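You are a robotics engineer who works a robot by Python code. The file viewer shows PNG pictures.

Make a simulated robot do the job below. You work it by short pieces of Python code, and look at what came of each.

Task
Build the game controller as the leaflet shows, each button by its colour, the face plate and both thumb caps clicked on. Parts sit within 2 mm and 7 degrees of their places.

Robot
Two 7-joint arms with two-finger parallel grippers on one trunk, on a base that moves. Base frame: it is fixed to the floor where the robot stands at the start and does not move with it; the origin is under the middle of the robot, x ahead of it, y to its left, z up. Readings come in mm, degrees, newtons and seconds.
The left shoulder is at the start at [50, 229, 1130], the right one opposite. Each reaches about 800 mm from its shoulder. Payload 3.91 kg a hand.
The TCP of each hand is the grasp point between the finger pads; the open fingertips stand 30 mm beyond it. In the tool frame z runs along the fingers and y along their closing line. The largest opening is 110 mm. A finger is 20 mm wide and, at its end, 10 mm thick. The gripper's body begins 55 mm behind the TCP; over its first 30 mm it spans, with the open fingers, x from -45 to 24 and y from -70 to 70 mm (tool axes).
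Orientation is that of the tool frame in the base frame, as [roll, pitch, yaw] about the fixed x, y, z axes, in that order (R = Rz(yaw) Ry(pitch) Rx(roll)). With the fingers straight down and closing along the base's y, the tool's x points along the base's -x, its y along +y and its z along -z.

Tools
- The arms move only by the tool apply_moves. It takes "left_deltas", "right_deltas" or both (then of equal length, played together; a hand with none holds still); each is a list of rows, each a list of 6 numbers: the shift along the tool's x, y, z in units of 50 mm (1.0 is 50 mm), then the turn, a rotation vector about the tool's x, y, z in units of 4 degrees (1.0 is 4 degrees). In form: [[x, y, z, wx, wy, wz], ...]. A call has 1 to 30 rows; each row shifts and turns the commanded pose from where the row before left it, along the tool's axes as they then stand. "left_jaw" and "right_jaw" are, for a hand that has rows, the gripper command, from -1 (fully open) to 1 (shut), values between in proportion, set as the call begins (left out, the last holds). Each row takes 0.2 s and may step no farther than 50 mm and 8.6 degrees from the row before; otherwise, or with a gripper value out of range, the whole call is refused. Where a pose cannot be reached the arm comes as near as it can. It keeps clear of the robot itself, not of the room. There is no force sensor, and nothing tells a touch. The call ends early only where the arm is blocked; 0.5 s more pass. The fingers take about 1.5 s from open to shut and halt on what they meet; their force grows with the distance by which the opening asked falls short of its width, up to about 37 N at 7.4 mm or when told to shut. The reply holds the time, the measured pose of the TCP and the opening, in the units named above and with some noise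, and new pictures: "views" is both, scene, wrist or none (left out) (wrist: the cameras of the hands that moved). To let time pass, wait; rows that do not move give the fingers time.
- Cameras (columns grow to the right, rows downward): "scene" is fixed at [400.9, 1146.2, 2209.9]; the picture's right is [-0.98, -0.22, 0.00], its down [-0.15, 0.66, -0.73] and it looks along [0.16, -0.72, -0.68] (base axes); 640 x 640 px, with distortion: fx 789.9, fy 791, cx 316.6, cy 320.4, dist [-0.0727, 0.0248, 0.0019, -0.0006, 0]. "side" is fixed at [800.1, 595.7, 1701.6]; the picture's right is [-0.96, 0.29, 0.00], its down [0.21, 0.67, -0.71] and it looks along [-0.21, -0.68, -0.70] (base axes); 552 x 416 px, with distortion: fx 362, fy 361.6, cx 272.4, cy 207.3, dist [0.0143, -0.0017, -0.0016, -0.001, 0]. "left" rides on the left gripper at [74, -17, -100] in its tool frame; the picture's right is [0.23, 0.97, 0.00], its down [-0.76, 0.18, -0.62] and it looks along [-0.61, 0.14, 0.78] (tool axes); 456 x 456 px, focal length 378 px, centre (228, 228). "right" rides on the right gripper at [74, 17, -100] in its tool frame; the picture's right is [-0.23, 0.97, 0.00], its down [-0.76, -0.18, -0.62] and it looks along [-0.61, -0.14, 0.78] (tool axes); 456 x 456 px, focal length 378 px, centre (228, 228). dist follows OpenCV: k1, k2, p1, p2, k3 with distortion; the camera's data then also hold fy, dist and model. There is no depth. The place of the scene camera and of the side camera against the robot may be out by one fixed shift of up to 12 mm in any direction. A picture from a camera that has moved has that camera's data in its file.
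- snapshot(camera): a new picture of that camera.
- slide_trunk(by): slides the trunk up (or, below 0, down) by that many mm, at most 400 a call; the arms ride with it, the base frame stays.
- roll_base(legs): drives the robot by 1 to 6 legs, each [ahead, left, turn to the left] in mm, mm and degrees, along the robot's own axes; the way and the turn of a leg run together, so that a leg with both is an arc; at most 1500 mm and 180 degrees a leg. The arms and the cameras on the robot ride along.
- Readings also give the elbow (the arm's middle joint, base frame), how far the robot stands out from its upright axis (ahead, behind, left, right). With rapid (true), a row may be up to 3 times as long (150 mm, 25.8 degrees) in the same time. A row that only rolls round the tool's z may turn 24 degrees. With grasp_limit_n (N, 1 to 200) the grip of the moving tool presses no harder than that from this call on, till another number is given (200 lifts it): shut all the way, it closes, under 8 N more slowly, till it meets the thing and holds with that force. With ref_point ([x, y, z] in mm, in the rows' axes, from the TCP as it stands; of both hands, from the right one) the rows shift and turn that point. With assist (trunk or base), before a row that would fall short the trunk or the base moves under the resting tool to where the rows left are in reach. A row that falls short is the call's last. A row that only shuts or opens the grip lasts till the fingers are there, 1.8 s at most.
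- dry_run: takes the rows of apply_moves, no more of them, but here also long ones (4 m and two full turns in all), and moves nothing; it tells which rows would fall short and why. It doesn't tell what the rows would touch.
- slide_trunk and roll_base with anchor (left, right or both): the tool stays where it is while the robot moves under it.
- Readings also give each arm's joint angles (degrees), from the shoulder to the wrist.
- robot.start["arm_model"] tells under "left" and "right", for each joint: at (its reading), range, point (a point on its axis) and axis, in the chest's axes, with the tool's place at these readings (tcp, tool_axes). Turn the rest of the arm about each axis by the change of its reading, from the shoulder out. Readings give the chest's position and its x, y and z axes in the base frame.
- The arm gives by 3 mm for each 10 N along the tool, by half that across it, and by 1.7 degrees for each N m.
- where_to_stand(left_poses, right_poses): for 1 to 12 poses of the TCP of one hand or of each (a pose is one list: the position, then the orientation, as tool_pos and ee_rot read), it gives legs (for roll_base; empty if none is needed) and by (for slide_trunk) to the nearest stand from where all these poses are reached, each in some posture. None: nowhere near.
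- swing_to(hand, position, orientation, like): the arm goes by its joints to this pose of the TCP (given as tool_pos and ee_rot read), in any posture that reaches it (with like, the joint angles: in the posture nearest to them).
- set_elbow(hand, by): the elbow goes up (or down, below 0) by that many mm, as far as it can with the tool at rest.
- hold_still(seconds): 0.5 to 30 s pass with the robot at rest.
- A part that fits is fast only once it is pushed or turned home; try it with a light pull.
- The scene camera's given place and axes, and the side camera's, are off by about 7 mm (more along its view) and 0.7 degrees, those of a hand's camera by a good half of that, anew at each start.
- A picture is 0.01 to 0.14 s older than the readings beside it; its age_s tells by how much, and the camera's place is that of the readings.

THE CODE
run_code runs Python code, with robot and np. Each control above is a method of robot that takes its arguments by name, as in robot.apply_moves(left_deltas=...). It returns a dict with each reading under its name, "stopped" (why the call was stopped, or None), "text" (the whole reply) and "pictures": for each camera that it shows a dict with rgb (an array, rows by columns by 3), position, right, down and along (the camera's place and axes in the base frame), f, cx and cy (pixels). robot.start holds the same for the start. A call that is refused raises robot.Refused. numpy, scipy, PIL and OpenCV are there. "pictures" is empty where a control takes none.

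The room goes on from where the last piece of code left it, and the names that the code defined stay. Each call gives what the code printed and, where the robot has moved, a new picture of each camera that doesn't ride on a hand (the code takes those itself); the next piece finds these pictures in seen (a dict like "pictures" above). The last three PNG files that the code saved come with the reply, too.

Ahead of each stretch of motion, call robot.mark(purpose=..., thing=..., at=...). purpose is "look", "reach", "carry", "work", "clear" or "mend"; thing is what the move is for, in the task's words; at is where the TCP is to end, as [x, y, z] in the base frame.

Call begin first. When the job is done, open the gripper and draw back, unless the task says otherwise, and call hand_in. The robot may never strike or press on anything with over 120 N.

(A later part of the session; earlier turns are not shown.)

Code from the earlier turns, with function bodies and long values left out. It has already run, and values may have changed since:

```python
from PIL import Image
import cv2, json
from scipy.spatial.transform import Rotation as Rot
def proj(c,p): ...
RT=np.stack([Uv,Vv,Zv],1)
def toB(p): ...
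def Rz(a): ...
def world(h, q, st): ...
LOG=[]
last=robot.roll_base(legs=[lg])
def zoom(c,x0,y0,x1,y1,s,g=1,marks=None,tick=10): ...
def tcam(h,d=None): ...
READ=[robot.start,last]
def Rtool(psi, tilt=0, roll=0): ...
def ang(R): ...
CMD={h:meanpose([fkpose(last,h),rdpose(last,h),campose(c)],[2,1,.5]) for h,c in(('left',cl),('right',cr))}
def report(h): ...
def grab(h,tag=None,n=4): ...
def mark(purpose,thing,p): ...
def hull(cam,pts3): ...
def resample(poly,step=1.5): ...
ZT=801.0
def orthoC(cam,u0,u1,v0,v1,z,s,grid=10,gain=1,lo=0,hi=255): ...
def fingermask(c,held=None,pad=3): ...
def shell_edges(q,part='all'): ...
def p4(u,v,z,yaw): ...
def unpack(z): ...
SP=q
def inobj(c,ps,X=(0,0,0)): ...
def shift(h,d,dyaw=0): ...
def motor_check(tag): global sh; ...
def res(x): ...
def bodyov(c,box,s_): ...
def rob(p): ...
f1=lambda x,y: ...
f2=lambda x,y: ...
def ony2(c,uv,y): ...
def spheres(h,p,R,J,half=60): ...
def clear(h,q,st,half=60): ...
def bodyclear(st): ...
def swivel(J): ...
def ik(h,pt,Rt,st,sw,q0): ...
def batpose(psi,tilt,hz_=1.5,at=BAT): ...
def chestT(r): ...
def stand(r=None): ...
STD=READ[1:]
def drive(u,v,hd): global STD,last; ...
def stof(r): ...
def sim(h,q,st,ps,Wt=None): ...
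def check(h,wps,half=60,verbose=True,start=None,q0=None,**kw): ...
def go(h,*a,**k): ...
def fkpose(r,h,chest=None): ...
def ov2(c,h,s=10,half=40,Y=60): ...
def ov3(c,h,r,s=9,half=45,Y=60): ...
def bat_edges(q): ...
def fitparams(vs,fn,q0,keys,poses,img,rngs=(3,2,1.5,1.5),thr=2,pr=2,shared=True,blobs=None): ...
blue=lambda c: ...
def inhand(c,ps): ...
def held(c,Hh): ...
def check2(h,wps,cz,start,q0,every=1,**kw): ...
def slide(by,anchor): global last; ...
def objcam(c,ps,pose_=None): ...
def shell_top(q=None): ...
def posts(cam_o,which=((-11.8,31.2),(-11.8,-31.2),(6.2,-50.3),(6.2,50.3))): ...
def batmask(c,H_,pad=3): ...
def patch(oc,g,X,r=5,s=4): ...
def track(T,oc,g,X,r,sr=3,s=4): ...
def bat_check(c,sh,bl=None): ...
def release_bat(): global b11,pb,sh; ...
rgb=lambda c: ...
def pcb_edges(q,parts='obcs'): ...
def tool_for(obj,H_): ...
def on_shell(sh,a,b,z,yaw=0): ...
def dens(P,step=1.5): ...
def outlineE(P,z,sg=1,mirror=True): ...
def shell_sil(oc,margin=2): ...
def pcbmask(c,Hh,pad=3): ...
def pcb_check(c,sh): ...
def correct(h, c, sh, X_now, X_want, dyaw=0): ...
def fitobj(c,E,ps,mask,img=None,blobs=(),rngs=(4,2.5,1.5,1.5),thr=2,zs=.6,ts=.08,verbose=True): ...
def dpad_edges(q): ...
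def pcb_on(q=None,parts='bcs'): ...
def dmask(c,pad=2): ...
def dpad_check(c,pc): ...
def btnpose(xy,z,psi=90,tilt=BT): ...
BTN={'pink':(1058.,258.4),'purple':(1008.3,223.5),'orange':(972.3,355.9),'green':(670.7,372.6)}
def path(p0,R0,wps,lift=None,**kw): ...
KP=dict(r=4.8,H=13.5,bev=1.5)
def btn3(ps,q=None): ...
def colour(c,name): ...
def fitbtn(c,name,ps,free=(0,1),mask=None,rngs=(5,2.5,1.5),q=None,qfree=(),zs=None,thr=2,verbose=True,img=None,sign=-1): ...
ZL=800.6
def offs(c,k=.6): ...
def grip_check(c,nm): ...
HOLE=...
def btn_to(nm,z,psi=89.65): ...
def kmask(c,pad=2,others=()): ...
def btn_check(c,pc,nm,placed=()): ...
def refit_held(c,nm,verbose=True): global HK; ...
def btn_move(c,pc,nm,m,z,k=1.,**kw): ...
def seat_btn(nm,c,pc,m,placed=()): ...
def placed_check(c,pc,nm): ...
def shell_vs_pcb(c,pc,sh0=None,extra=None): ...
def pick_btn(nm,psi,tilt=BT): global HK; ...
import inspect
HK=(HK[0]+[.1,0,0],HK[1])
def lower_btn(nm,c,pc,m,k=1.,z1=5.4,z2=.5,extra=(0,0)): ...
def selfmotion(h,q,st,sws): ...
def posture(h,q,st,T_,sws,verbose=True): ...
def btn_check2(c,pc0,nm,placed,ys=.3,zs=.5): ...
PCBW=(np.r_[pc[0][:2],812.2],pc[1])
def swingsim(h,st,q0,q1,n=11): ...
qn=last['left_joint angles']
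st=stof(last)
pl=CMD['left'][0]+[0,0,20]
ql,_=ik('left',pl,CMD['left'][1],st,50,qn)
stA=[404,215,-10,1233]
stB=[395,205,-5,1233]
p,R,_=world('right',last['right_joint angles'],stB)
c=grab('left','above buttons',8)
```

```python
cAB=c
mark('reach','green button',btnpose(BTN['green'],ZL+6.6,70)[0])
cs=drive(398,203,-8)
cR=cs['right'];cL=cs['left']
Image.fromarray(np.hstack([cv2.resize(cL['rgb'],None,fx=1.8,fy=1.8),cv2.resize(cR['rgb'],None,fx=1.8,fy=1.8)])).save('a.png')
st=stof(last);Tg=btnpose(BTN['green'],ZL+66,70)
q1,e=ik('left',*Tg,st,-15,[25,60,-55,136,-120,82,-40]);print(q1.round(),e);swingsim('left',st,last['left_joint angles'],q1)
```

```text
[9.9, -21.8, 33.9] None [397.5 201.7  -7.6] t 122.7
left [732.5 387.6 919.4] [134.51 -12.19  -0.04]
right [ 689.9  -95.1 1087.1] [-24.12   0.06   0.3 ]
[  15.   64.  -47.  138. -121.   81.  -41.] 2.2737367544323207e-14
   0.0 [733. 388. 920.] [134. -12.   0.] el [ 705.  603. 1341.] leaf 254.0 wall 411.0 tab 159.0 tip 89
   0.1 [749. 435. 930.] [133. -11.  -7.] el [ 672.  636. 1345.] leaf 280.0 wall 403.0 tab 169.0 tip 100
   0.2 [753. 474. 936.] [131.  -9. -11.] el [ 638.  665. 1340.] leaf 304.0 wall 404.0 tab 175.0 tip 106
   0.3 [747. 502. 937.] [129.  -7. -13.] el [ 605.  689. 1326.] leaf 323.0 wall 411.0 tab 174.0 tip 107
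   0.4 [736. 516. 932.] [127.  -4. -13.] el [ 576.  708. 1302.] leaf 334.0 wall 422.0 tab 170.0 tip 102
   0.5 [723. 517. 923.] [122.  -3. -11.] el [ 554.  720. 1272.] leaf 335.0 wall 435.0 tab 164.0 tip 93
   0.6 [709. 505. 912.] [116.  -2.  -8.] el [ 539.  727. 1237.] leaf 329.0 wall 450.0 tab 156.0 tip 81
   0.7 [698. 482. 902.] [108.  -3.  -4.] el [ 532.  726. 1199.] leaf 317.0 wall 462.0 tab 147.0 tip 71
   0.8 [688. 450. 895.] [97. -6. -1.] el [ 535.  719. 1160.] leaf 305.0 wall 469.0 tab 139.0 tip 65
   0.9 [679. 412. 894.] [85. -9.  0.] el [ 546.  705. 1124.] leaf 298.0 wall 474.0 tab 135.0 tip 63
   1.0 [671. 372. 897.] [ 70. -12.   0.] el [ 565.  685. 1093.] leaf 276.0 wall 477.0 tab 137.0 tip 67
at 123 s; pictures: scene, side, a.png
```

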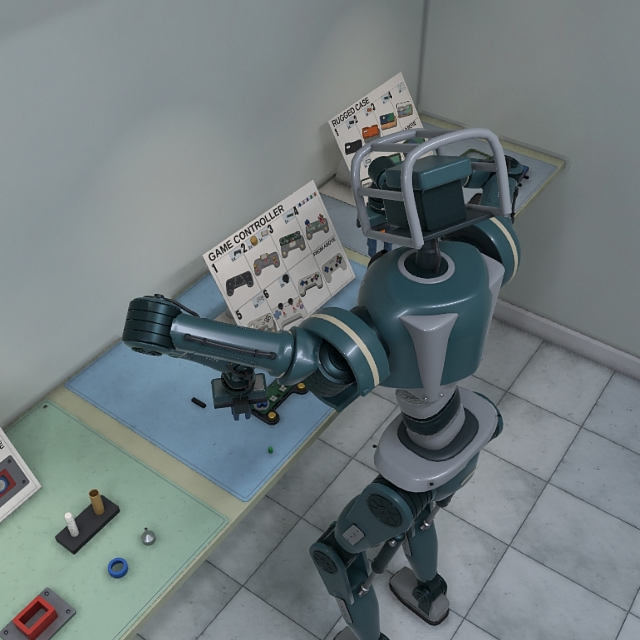

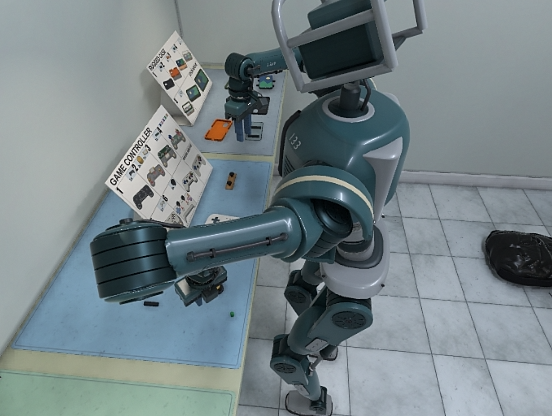

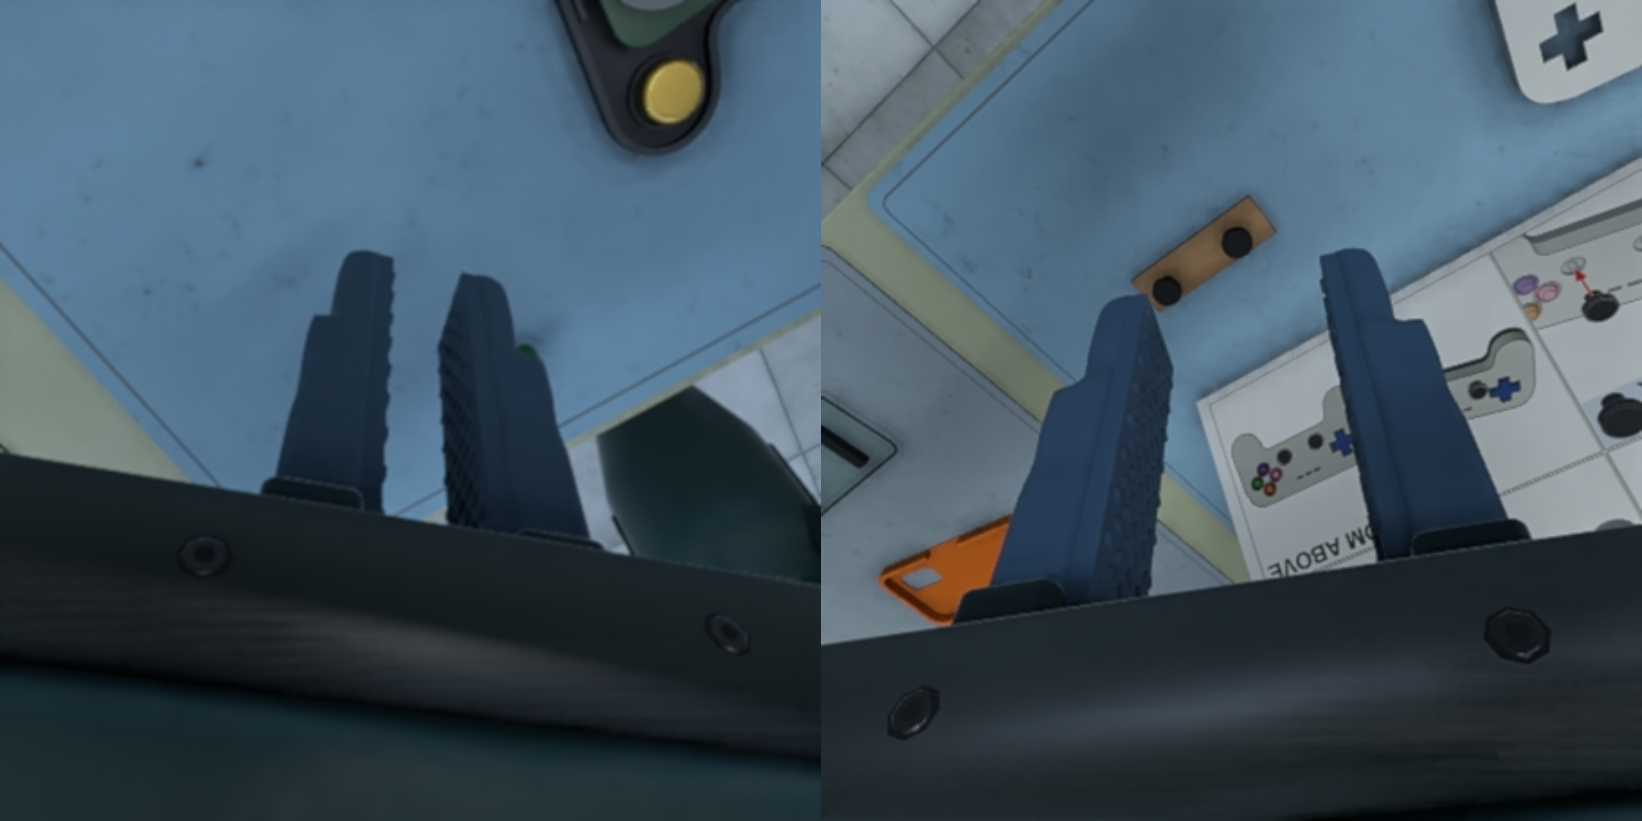

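```python
def rpyB(R): return [round(float(a),2) for a in Rot.from_matrix(RT@R).as_euler('xyz',degrees=True)]
print(toB(CMD['left'][0]).round(1),rpyB(CMD['left'][1]),last['left_tool_pos'],last['left_ee_rot'])
assert np.abs(toB(CMD['left'][0])-last['left_tool_pos']).max()<3
last=robot.swing_to(hand='left',position=[round(float(v),1) for v in toB(Tg[0])],orientation=rpyB(Tg[1]),like=[round(float(v),1) for v in q1]);READ.append(last);STD.append(last)
CMD['left']=Tg;report('left');print(last['text'][:500])
c=grab('left','high green',8)
b_,_=fitbtn(c,'green',p4(*BTN['green'],ZL,0),q={**KP,'H':12.4},rngs=(6,3,1.5))
Image.fromarray(np.hstack([zoom(c,150,60,300,210,5,1.3),zoom(c,150,60,300,210,5,1.3,c['pts'])])).save('a.png')
```

```text
[824.4  85.  919.4] [-179.96, -12.19, -67.49] [824.2, 85.3, 919.0] [-179.9, -12.3, -67.4]
t 125.7 stopped None w 12.9 q [15.0, 64.0, -46.6, 138.2, -120.4, 81.6, -41.0] chest [ 397.9  202.1 1232.1]
  cmd [670.6 372.4 897.3] [ 70. -12.   0.] | fk-cmd [ 0.3 -0.3  0.4] [-0.03 -0.1   0.  ] | rd-cmd [-0.9  0.6  0.5] [-0.1 -0.2  0. ]
time_s: 125.7
left_tool_pos: [760.7, 94.9, 897.8]
left_ee_rot: [180.0, -12.2, -132.1]
left_gripper_width: 12.9
left_joint angles: [15.0, 64.0, -46.6, 138.2, -120.4, 81.6, -41.0]
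left_elbow: [781.2, 422.5, 1091.6]
right_tool_pos: [604.7, -345.1, 1086.8]
right_ee_rot: [179.8, 0.1, 133.8]
right_gripper_width: 33.9
right_joint angles: [79.9, 68.6, -68.7, 132.2, -84.7, 100.9, -100.1]
right_elbow: [343.6, -492.5, 1217.5]
trunk travel left (down, up): [-452.0, 51.0]
robot x, y, heading: [445.0, 40.2, -
  btn green 42 rms 0.25 [670.57 372.87 800.6 ] [0. 0. 0.] {}
at 126 s; pictures: scene, side, a.png
```

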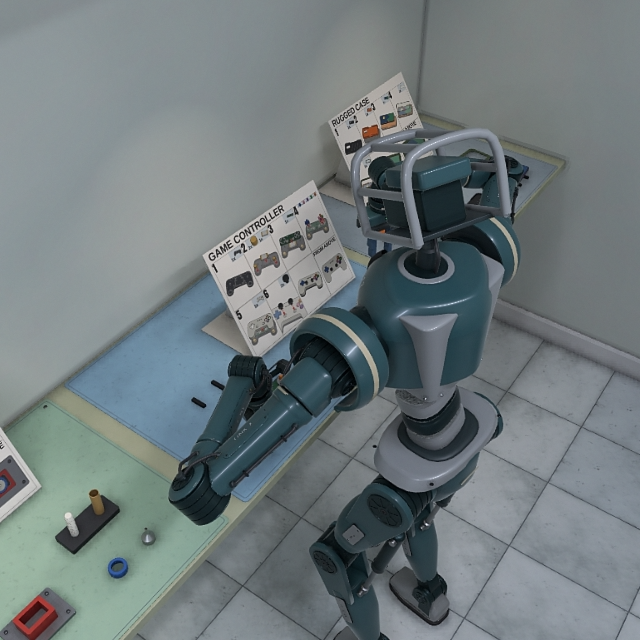

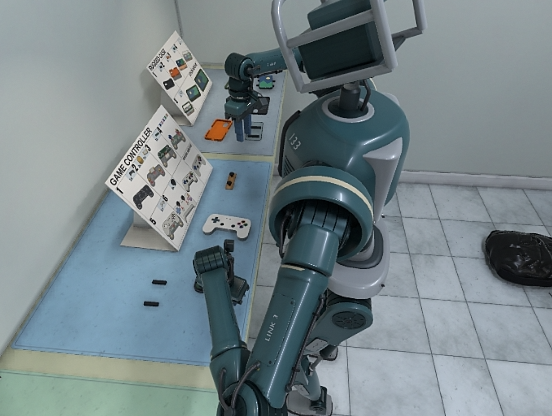

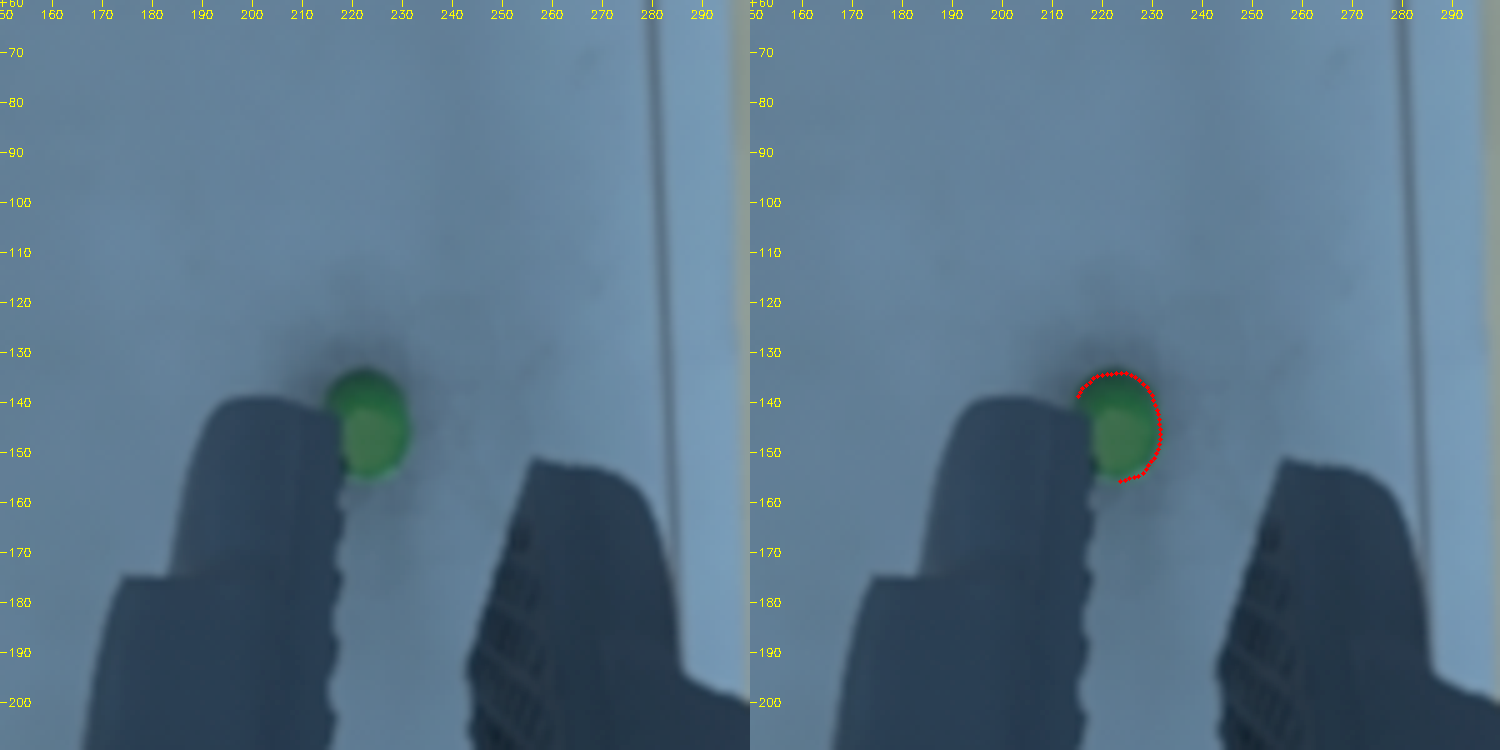

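```python
BTN['green']=tuple(b_[0][:2])
go('left',[btnpose(BTN['green'],ZL+23,70)],w=19,step=25)
c3=pick_btn('green',70)
T1=btn_to('green',22,90.8);print(T1[0])
wps=[(np.array([690,330,884.]),Rtool(75,-12)),(np.array([752,210,884.]),Rtool(88,-12)),T1]
_=check('left',wps,lift=[8])
```

```text
t 126.8 stopped None w 19.0 q [11.8, 61.5, -49.9, 132.5, -126.3, 77.0, -43.8] chest [ 397.8  202.2 1232.1]
  cmd [670.5 372.7 854.3] [ 70. -12.  -0.] | fk-cmd [ 1.3 -1.   0.9] [-0.09 -0.03 -0.07] | rd-cmd [-0.2  0.4  0.3] [-0.1 -0.2  0. ]
  clear leaf 259.0 wall 476.0 tab 94.0 sw -15
  btn green 78 rms 0.32 [671.15 372.19 800.6 ] [0. 0. 0.] {}
t 128.0 stopped None w 19.0 q [10.8, 60.5, -50.9, 129.9, -127.9, 75.1, -45.1] chest [ 397.8  202.2 1232.1]
  cmd [670.8 372.2 837.6] [ 70. -12.  -0.] | fk-cmd [1.8 0.2 1. ] [-0.07 -0.1  -0.02] | rd-cmd [ 1.9 -1.1  1. ] [-0.1 -0.2  0. ]
  clear leaf 253.0 wall 475.0 tab 78.0 sw -15
  btn green 84 rms 0.42 [671.19 371.37 800.6 ] [0. 0. 0.] {}
grip point vs button (along, across, up) [ 1.24 -1.14  7.2 ]
t 128.7 stopped None w 19.0 q [10.5, 60.4, -51.1, 130.1, -128.4, 75.0, -44.7] chest [ 397.9  202.1 1232.1]
  cmd [669.3 371.4 837. ] [ 70. -12.  -0.] | fk-cmd [1.  0.  0.6] [ 0.03 -0.12 -0.01] | rd-cmd [ 0.5 -0.9  1.2] [-0.1 -0.2  0. ]
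  clear leaf 253.0 wall 478.0 tab 77.0 sw -15
  btn green 69 rms 0.37 [671.09 371.29 800.6 ] [0. 0. 0.] {}
grip point vs button (along, across, up) [-0.16  1.01  6.41]
t 129.9 stopped None w 8.8 q [10.5, 60.4, -51.1, 130.1, -128.4, 75.1, -44.7] chest [ 397.8  202.2 1232.1]
  cmd [669.3 371.4 837. ] [ 70. -12.  -0.] | fk-cmd [0.9 0.3 0.6] [ 0.04 -0.05  0.06] | rd-cmd [ 0.6 -1.1  1.3] [-0.1 -0.2  0. ]
  clear leaf 254.0 wall 478.0 tab 77.0 sw -15
HK [-8.11  0.14 36.24]
  held refit dx -0.93 H 10.98 30 0.34
[768.34829388 178.13499643 871.32565594]
[669. 371. 845.] [ 70. -12.  -0.] [  11.   61.  -51.  131. -128.   76.  -44.] sw -15 leaf 256.0 261 wall 479.0 tab 84.0
[677. 356. 859.] [ 72. -12.  -0.] [  14.   58.  -50.  132. -127.   80.  -41.] sw -20 leaf 247.0 246 wall 471.0 tab 99.0
[692. 326. 881.] [ 75. -12.   0.] [  19.   51.  -50.  132. -127.   88.  -34.] sw -28 leaf 227.0 219 wall 457.0 tab 120.0
[711. 290. 884.] [ 79. -12.   0.] [  23.   42.  -52.  128. -129.   93.  -29.] sw -35 leaf 196.0 184 wall 440.0 tab 123.0
[729. 254. 884.] [ 83. -12.   0.] [  26.   34.  -53.  122. -132.   95.  -25.] sw -41 leaf 165.0 150 wall 423.0 tab 123.0
[748. 218. 883.] [ 87. -12.   0.] [  30.   27.  -55.  116. -134.   97.  -21.] sw -45 leaf 136.0 119 wall 407.0 tab 122.0
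[762. 190. 876.] [ 90. -12.   0.] [  31.   22.  -56.  110. -136.   96.  -19.] sw -47 leaf 114.0 96 wall 394.0 tab 115.0
[768. 178. 871.] [ 91. -12.   0.] [  32.   19.  -56.  107. -137.   95.  -19.] sw -48 leaf 104.0 87 wall 388.0 tab 111.0
at 130 s; pictures: scene, side, a.png
```

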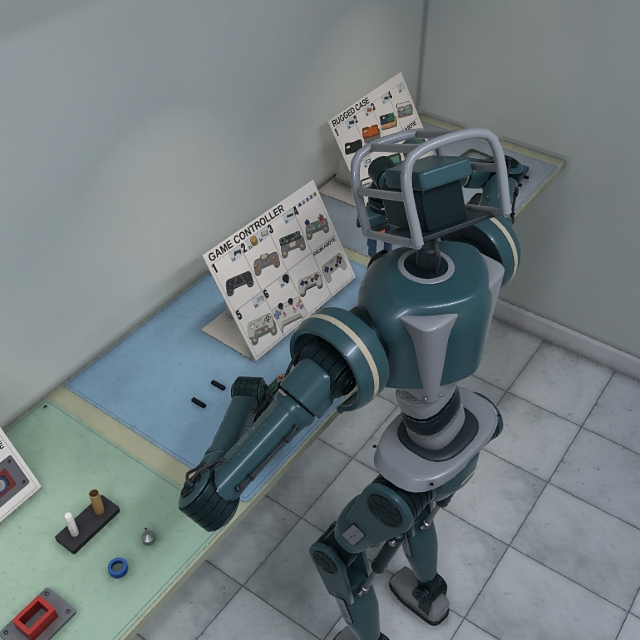

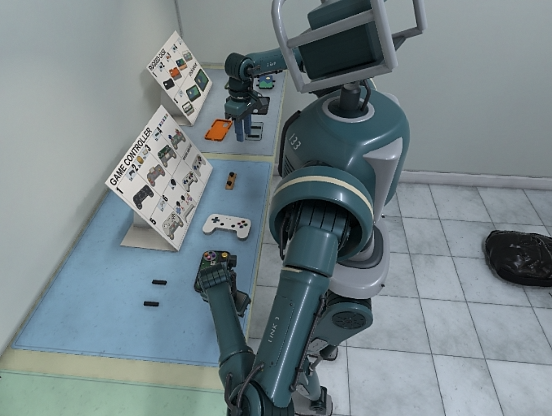

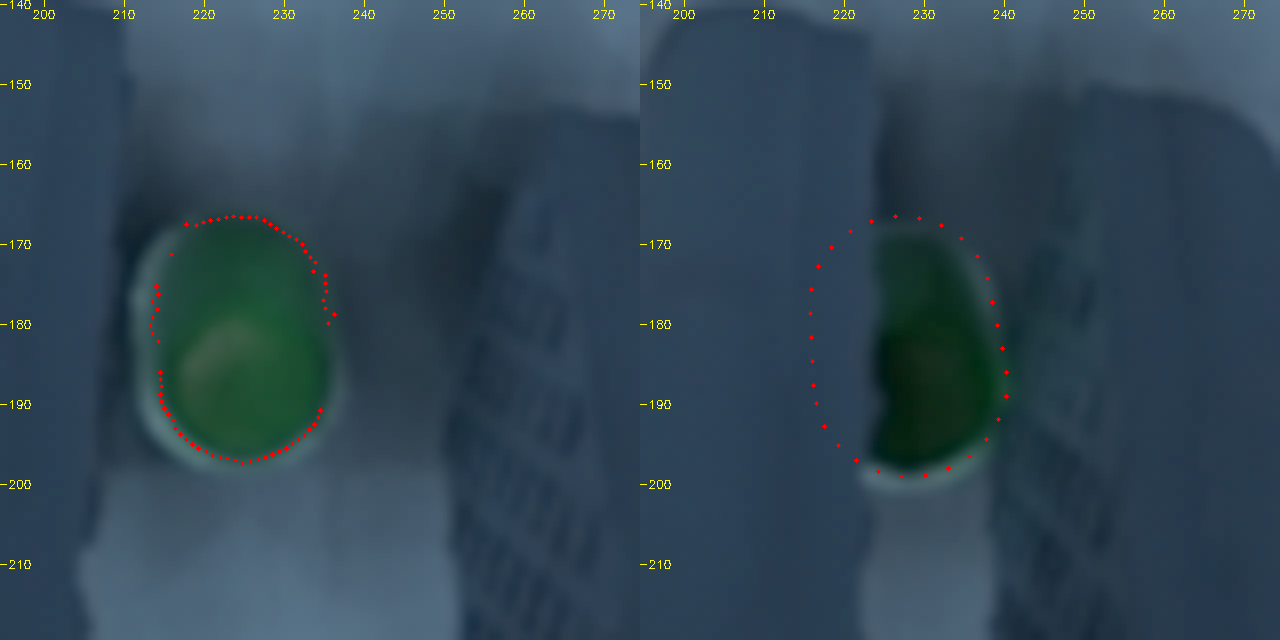

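```python
HK=(HK[0]+[-.65,0,0],HK[1]);PCBW=(np.array([765.7,236.0,812.2]),Rz(.8))
T1=btn_to('green',22,90.8);wps[-1]=T1
mark('carry','green button',btn_to('green',.5,90.8)[0])
go('left',wps,lift=[8],post=1,step=34)
c=grab('left','hover greenhole',8)
pc,m=btn_check(c,PCBW,'green',['pink','purple','orange']);refit_held(c,'green')
Image.fromarray(np.hstack([zoom(c,140,80,350,290,4,1.3,c['pts']),zoom(c,195,140,279,224,10,1.4,resample(hull(tcam('left'),btn3(HK)),3)[0])])).save('a.png')
s_=shell_vs_pcb(c,pc)
```

```text
t 132.3 stopped None w 8.8 q [32.4, 19.2, -56.4, 106.5, -137.2, 95.6, -18.6] chest [ 397.8  202.  1232.5]
  cmd [768.6 177.1 871.5] [ 90.8 -12.    0. ] | fk-cmd [ 0.3 -0.3  1. ] [-0.09  0.15  0.07] | rd-cmd [-0.8 -0.7  2.4] [0.  0.2 0. ]
  clear leaf 104.0 wall 387.0 tab 112.0 sw -48
  fit n 9 mad 0.21 out 0 pose [765.35 235.77 812.42] [1.02 0.   0.01] sig [1.   0.34 0.77 0.2  0.2  1.03]
green vs hole [ 0.05  0.09 23.15] tilt [ 0.001 -0.005  1.   ]
  held refit dx -0.18 H 11.44 24 0.34
  fit n 92 mad 0.12 out 0 pose [761.41 236.24 801.06] [-0.62  0.    0.01] sig [0.09 0.05 0.2  0.1  0.1  0.11]
pcb in shell [ 3.95 -0.43 11.35] yaw 1.64 cluster [  7.18 -46.69  11.35]
at 132 s; pictures: scene, side, a.png
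```

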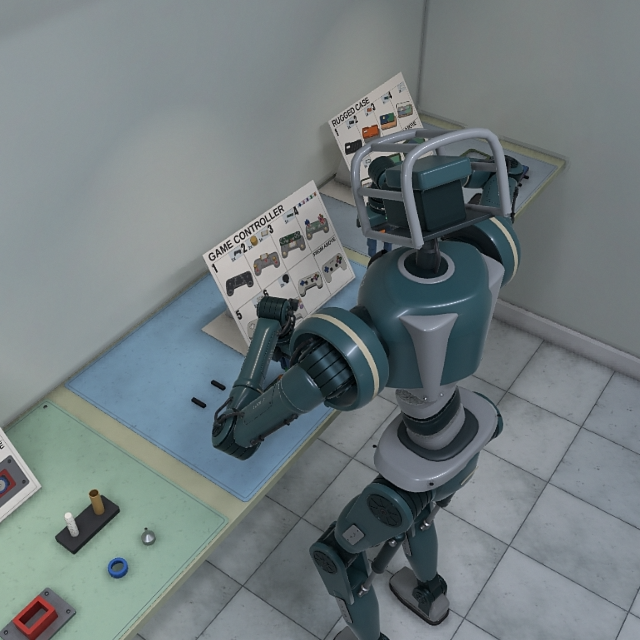

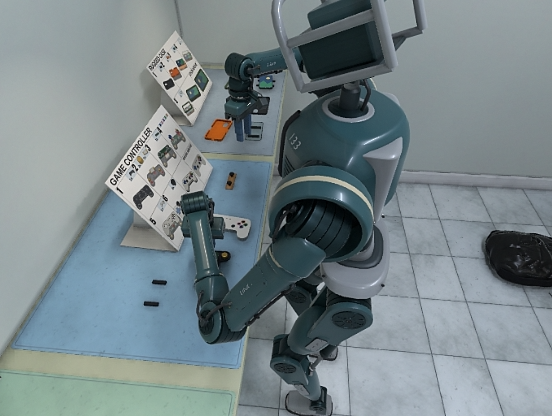

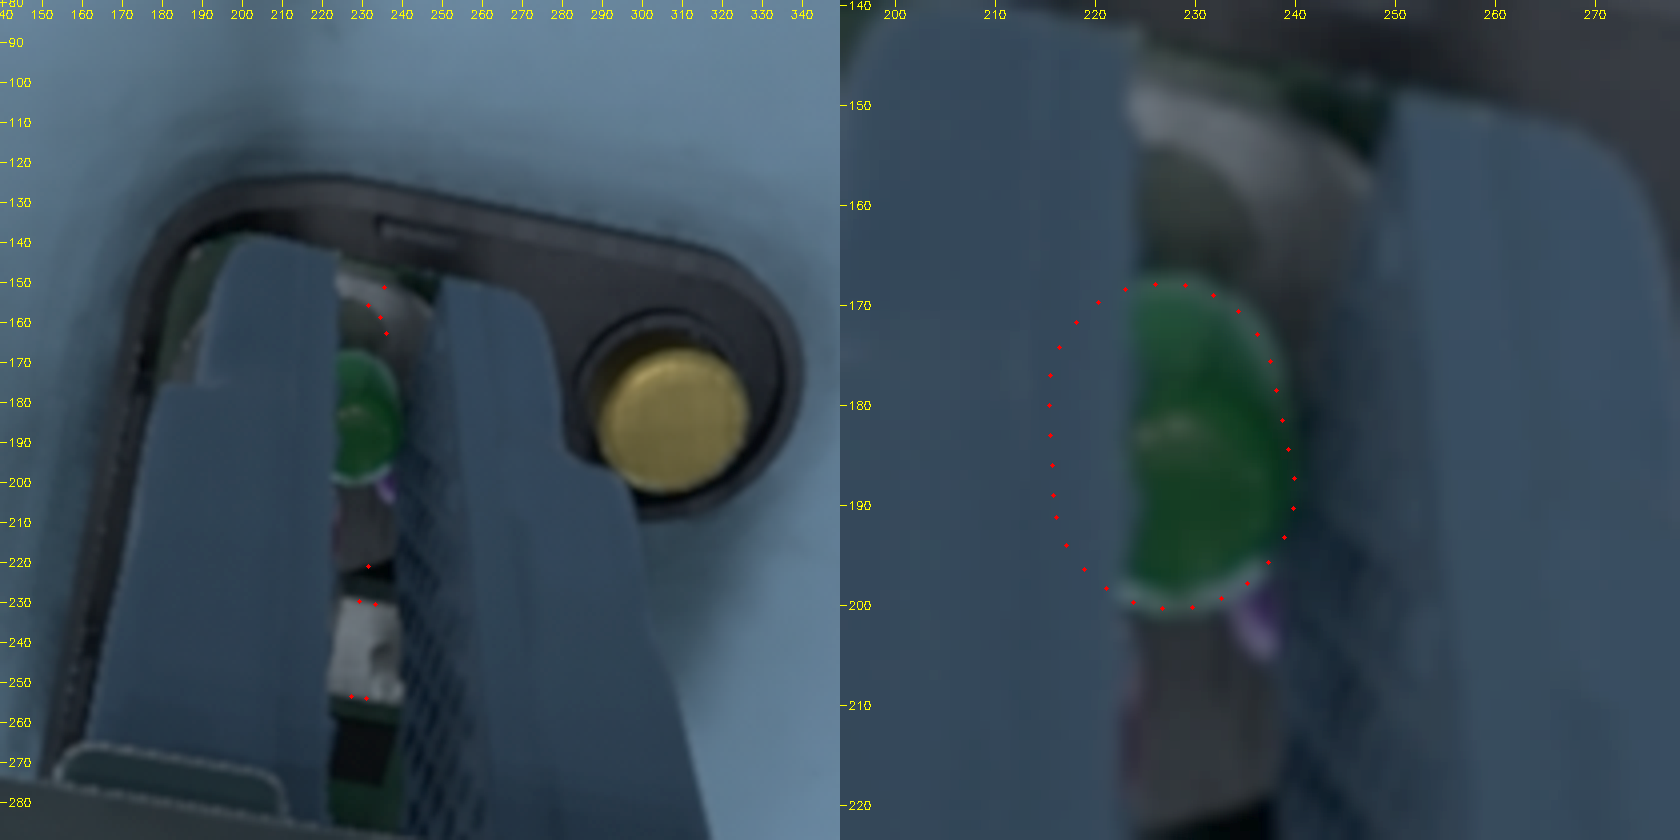

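```python
mk_=fingermask(cAB,None,2).astype(np.uint8);oc=objcam(cAB,PCBW)
for o in('pink','purple','orange'):
    k=np.zeros_like(mk_);cv2.fillConvexPoly(k,hull(oc,btn3(p4(*HOLE[o],0,0))).round().astype(np.int32),1);mk_|=cv2.dilate(k,np.ones((7,7),np.uint8))
pcA=fitobj(cAB,pcb_on(parts='bs'),PCBW,mk_>0,img=rgb(cAB),zs=1,ts=.1);sA=shell_vs_pcb(cAB,pcA)
REL=(sA[1].T@(pcA[0]-sA[0]),sA[1].T@pcA[1]);print('green hole in shell',REL[0]+REL[1]@np.r_[HOLE['green'],0])
def via_shell(c,nm,sh0):
    s2=shell_vs_pcb(c,(sh0[0]+sh0[1]@REL[0],sh0[1]@REL[1]),sh0)
    pc2=(s2[0]+s2[1]@np.r_[REL[0][:2],11.25],s2[1]@REL[1]);m=pc2[1].T@(held(c,HK)[0]-pc2[0])-np.r_[HOLE[nm],0];print('via shell',m.round(2));return s2,pc2,m
HK=(HK[0]+[.1,0,0],HK[1])
s2,pc,m=via_shell(c,'green',(s_[0],Rz(-.6)))
if np.linalg.norm(m[:2])<1:
    btn_move(c,pc,'green',m,7.8,.7,step=7)
    c=grab('left','near greenhole',8);s2,pc,m=via_shell(c,'green',s2)
    oc=objcam(c,pc);mk=np.vstack([proj(oc,np.array([[HOLE[k][0]+5.25*np.cos(t),HOLE[k][1]+5.25*np.sin(t),4.03] for t in np.linspace(0,6.28,40)])) for k in('green',)])
    Image.fromarray(np.hstack([zoom(c,190,140,274,224,10,1.4),zoom(c,190,140,274,224,10,1.4,mk)])).save('a.png')
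```

```text
fit n 60 mad 0.14 out 1 pose [765.48 235.81 811.5 ] [ 1.02 -0.   -0.01] sig [0.12 0.09 0.38 0.1  0.1  0.11]
  fit n 108 mad 0.12 out 1 pose [761.71 236.12 800.86] [-0.55  0.02 -0.03] sig [0.08 0.04 0.22 0.09 0.1  0.09]
pcb in shell [ 3.78 -0.28 10.63] yaw 1.58 cluster [  6.96 -46.55  10.61]
green hole in shell [  7.27397835 -58.08156789  10.60621839]
  fit n 92 mad 0.11 out 0 pose [761.4  236.24 801.06] [-0.62  0.    0.  ] sig [0.09 0.05 0.2  0.1  0.1  0.11]
pcb in shell [ 3.78 -0.28 10.64] yaw 1.59 cluster [  6.97 -46.54  10.62]
via shell [ 0.29 -0.15 23.3 ]
t 133.6 stopped None w 8.8 q [31.3, 19.6, -57.4, 104.9, -138.4, 93.0, -19.5] chest [ 397.8  202.2 1232.5]
  cmd [768.4 177.2 856. ] [ 90.8 -12.    0. ] | fk-cmd [-0.1  0.7 -0.4] [-0.14  0.21 -0.07] | rd-cmd [ 0.3  1.1 -0.3] [-0.1  0.2 -0.1]
  clear leaf 97.0 wall 388.0 tab 95.0 sw -48
  fit n 103 mad 0.12 out 0 pose [761.5  236.83 800.87] [-0.67  0.    0.01] sig [0.07 0.04 0.17 0.1  0.1  0.09]
pcb in shell [ 3.69 -0.87 10.82] yaw 1.63 cluster [  6.91 -47.13  10.81]
via shell [0.2  0.5  6.41]
at 134 s; pictures: scene, side, a.png
```

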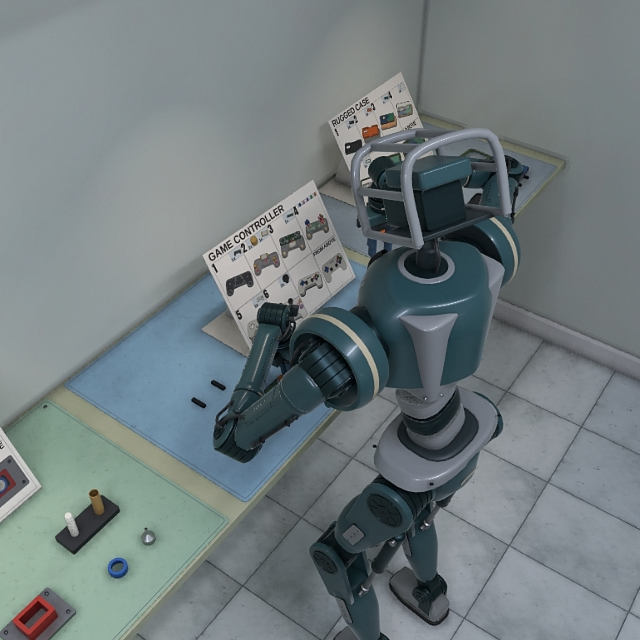

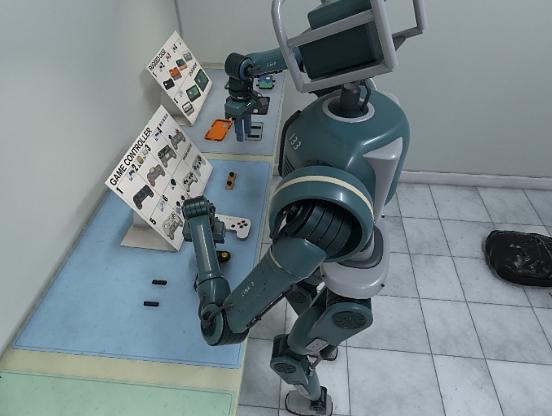

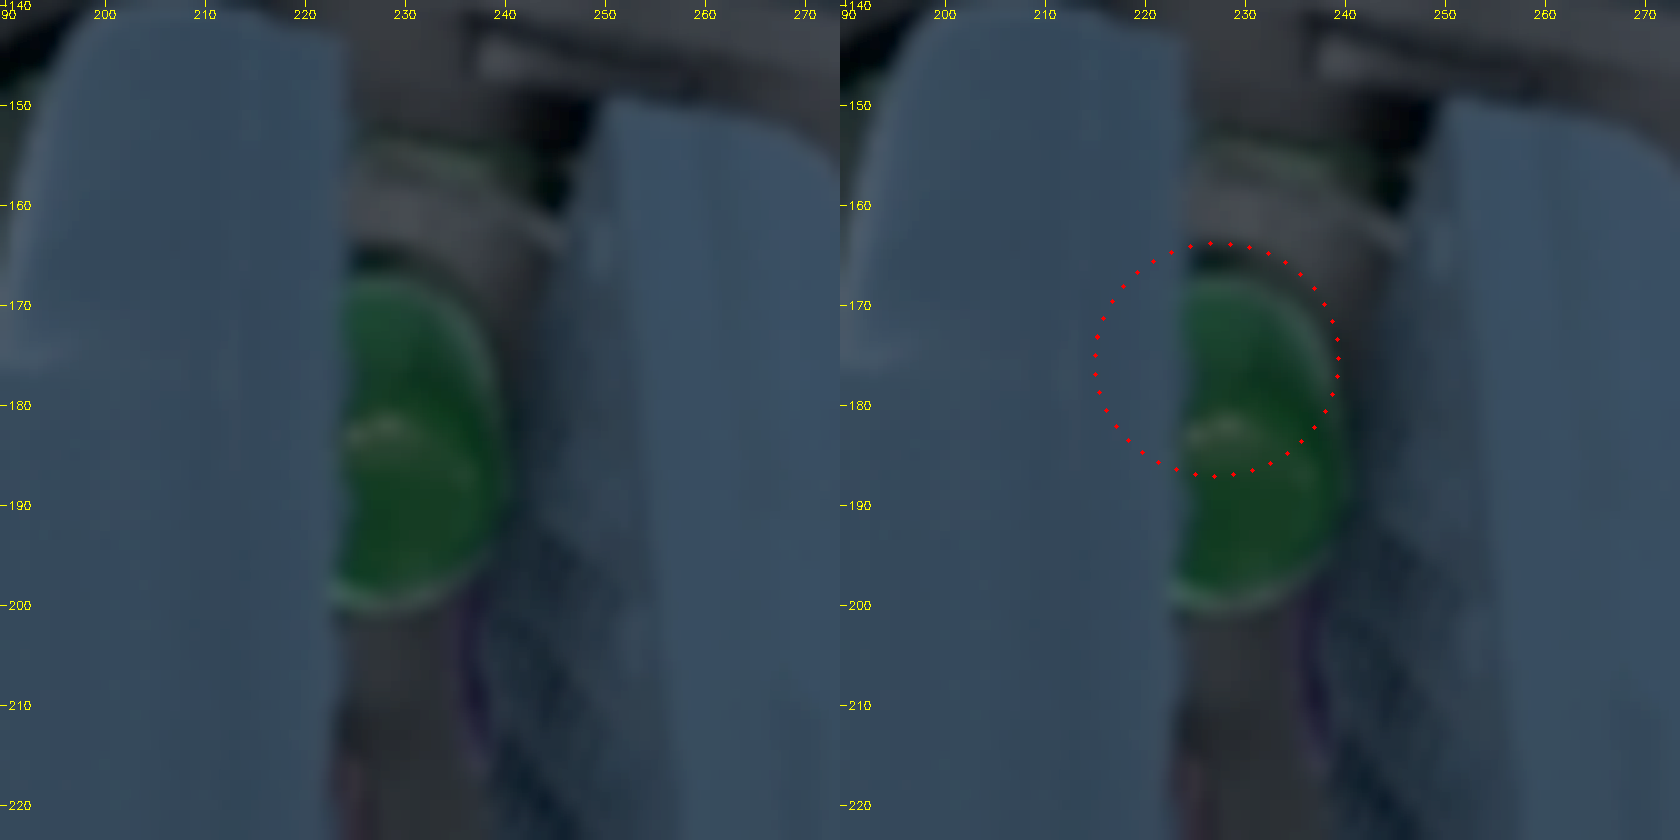

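```python
cG=c;pcG=pc;mG=m;sG=s2
for i,cc in enumerate(LOG): print(i,cc['hand'][0],cc['tag'],cc['est'][0].round(),ang(cc['est'][1]).round(),cc['w'])
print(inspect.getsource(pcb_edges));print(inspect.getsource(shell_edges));print(SP)
```

```text
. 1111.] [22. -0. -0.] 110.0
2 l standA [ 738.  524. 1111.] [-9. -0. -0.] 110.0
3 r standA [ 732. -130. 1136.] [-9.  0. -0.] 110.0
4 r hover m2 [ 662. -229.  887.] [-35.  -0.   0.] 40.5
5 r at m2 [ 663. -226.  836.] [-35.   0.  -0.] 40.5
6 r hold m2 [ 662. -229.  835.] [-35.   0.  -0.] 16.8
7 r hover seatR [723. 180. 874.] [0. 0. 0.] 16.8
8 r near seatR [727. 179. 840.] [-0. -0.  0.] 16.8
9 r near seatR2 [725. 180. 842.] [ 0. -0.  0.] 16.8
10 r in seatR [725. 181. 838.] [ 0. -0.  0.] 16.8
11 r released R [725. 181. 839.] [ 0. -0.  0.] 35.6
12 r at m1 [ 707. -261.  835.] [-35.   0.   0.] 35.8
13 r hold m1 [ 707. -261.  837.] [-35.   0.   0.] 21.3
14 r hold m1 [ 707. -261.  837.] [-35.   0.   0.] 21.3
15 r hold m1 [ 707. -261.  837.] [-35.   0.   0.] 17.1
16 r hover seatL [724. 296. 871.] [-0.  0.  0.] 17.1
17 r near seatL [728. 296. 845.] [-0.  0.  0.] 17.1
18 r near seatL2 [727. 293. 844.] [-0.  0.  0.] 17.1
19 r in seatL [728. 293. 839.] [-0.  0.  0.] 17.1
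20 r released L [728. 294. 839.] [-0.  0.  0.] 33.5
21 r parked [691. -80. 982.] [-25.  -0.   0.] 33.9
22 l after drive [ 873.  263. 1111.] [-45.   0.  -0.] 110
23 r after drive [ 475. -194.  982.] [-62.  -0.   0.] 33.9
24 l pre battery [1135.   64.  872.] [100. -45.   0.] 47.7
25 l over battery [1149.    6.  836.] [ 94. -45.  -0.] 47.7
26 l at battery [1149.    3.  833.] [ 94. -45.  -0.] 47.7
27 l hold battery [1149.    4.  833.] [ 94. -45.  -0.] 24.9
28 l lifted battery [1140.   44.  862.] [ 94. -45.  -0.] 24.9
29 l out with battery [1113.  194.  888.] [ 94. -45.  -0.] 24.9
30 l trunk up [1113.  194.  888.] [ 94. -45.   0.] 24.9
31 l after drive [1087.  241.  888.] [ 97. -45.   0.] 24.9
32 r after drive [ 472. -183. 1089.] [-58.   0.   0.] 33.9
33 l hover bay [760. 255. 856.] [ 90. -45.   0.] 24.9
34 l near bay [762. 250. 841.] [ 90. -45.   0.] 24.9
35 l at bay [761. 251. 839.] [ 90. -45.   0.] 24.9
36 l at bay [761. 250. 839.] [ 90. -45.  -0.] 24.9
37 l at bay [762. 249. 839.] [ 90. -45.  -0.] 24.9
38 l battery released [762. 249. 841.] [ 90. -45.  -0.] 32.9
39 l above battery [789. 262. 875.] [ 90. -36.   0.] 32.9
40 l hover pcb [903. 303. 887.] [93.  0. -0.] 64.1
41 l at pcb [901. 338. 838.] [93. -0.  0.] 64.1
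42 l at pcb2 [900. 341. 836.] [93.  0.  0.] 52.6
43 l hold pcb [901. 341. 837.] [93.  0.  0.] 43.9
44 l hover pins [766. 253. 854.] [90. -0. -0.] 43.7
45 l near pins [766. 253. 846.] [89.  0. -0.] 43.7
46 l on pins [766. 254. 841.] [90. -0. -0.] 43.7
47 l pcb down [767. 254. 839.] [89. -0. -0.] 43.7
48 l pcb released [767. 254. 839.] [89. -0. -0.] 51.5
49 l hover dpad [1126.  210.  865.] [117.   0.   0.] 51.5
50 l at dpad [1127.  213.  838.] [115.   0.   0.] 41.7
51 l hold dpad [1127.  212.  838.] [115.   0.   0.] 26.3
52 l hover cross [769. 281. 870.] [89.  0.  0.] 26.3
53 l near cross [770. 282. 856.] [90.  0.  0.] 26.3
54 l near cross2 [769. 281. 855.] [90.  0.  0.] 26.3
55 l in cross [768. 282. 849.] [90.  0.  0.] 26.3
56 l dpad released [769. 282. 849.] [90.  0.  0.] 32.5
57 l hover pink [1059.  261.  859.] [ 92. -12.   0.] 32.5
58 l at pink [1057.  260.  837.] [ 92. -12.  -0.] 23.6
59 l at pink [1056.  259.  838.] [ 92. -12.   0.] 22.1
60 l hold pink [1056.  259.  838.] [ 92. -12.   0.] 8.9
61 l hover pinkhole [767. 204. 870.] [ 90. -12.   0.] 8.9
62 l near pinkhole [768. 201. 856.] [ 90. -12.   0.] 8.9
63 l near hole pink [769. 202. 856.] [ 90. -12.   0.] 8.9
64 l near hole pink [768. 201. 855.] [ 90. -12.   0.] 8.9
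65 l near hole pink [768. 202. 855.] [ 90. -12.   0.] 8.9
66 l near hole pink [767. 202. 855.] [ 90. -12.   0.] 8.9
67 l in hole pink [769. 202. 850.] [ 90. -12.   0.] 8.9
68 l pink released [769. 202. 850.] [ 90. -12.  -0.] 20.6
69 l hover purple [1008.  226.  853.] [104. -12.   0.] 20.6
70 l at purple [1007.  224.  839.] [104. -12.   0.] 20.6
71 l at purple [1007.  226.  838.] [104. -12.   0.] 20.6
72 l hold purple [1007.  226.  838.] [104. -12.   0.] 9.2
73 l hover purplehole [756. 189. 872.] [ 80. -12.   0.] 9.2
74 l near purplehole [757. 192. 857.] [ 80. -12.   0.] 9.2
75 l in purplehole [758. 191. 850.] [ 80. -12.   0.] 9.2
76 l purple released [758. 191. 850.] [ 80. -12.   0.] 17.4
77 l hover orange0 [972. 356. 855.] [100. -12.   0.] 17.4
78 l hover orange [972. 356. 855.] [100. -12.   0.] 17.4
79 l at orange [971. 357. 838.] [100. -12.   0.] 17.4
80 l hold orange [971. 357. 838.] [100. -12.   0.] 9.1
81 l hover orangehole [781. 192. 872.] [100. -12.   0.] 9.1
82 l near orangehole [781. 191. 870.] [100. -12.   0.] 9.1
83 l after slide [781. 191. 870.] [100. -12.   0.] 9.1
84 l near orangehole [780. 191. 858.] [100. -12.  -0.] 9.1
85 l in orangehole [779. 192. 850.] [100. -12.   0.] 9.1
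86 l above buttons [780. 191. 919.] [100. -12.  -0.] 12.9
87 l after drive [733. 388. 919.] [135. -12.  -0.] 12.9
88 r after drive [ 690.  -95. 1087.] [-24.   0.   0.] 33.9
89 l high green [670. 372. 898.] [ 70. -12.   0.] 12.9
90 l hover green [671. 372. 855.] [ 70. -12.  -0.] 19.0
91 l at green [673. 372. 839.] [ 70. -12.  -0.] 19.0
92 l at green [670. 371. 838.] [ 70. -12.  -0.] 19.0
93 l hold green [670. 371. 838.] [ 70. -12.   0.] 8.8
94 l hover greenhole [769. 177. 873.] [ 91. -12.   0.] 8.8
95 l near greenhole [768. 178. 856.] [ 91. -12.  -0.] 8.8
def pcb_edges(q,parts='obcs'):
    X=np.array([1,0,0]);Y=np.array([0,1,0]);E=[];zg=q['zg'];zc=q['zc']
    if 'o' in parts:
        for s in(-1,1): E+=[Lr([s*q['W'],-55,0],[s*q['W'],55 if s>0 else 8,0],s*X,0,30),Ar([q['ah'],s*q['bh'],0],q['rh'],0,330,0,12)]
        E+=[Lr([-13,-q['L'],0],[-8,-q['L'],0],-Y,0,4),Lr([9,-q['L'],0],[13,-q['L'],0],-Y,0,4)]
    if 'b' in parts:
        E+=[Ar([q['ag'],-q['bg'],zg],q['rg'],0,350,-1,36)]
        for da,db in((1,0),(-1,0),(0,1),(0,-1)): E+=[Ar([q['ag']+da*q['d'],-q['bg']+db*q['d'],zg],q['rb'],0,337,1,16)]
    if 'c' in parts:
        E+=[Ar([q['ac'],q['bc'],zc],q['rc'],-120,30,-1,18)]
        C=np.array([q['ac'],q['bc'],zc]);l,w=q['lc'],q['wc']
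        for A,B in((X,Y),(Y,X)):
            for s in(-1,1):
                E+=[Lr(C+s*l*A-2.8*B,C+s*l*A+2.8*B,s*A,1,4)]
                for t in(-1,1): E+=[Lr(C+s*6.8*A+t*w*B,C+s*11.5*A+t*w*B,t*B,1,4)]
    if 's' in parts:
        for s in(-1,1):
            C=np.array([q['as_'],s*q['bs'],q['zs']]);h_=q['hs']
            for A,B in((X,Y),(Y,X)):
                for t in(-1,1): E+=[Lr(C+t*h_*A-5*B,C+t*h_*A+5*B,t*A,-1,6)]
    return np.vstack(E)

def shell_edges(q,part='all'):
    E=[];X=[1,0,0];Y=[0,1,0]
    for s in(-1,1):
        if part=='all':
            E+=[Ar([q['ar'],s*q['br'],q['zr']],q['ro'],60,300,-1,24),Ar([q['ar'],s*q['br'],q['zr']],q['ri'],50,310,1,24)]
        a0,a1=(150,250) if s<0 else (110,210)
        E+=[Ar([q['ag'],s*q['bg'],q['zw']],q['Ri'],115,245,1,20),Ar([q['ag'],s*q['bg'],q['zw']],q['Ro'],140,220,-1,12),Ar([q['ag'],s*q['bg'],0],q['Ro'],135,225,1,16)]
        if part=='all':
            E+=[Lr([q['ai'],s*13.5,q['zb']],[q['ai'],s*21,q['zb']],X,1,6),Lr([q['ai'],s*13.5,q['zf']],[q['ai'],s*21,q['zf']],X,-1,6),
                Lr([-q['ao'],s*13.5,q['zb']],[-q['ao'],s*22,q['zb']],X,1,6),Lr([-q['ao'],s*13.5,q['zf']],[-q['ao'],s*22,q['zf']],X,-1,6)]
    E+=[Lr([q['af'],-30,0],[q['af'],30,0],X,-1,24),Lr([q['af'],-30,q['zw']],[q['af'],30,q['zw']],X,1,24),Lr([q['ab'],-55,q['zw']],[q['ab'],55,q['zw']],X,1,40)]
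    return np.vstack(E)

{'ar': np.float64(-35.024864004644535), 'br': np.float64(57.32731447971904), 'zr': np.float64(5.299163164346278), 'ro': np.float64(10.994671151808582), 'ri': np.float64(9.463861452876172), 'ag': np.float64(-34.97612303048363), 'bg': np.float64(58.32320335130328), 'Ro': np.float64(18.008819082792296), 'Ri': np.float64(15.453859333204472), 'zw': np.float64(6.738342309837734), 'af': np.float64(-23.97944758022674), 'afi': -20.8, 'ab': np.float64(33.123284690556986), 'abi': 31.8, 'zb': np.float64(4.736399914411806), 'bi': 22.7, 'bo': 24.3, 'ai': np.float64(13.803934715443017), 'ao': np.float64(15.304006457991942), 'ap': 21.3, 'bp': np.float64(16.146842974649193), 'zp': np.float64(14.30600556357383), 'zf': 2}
at 134 s; pictures: none, as the robot has not moved
```

```python
ims=[]
for i in(48,56,61,73,86,94):
    cc=LOG[i];P0=(np.array([766.1,236.2,812.2]),Rz(0))
    ims.append(orthoC(objcam(cc,P0),5,29,-28,-4,1.5,20,grid=4,gain=1.4))
top=np.hstack(ims[:3]);bot=np.hstack(ims[3:]);Image.fromarray(np.vstack([top,bot])).save('a.png')
Image.fromarray(np.hstack([cv2.resize(LOG[i]['rgb'][:330,80:400],None,fx=2.6,fy=2.6,interpolation=cv2.INTER_CUBIC) for i in(56,86)])).save('b.png')
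```

```text
at 134 s; pictures: a.png, b.png
```

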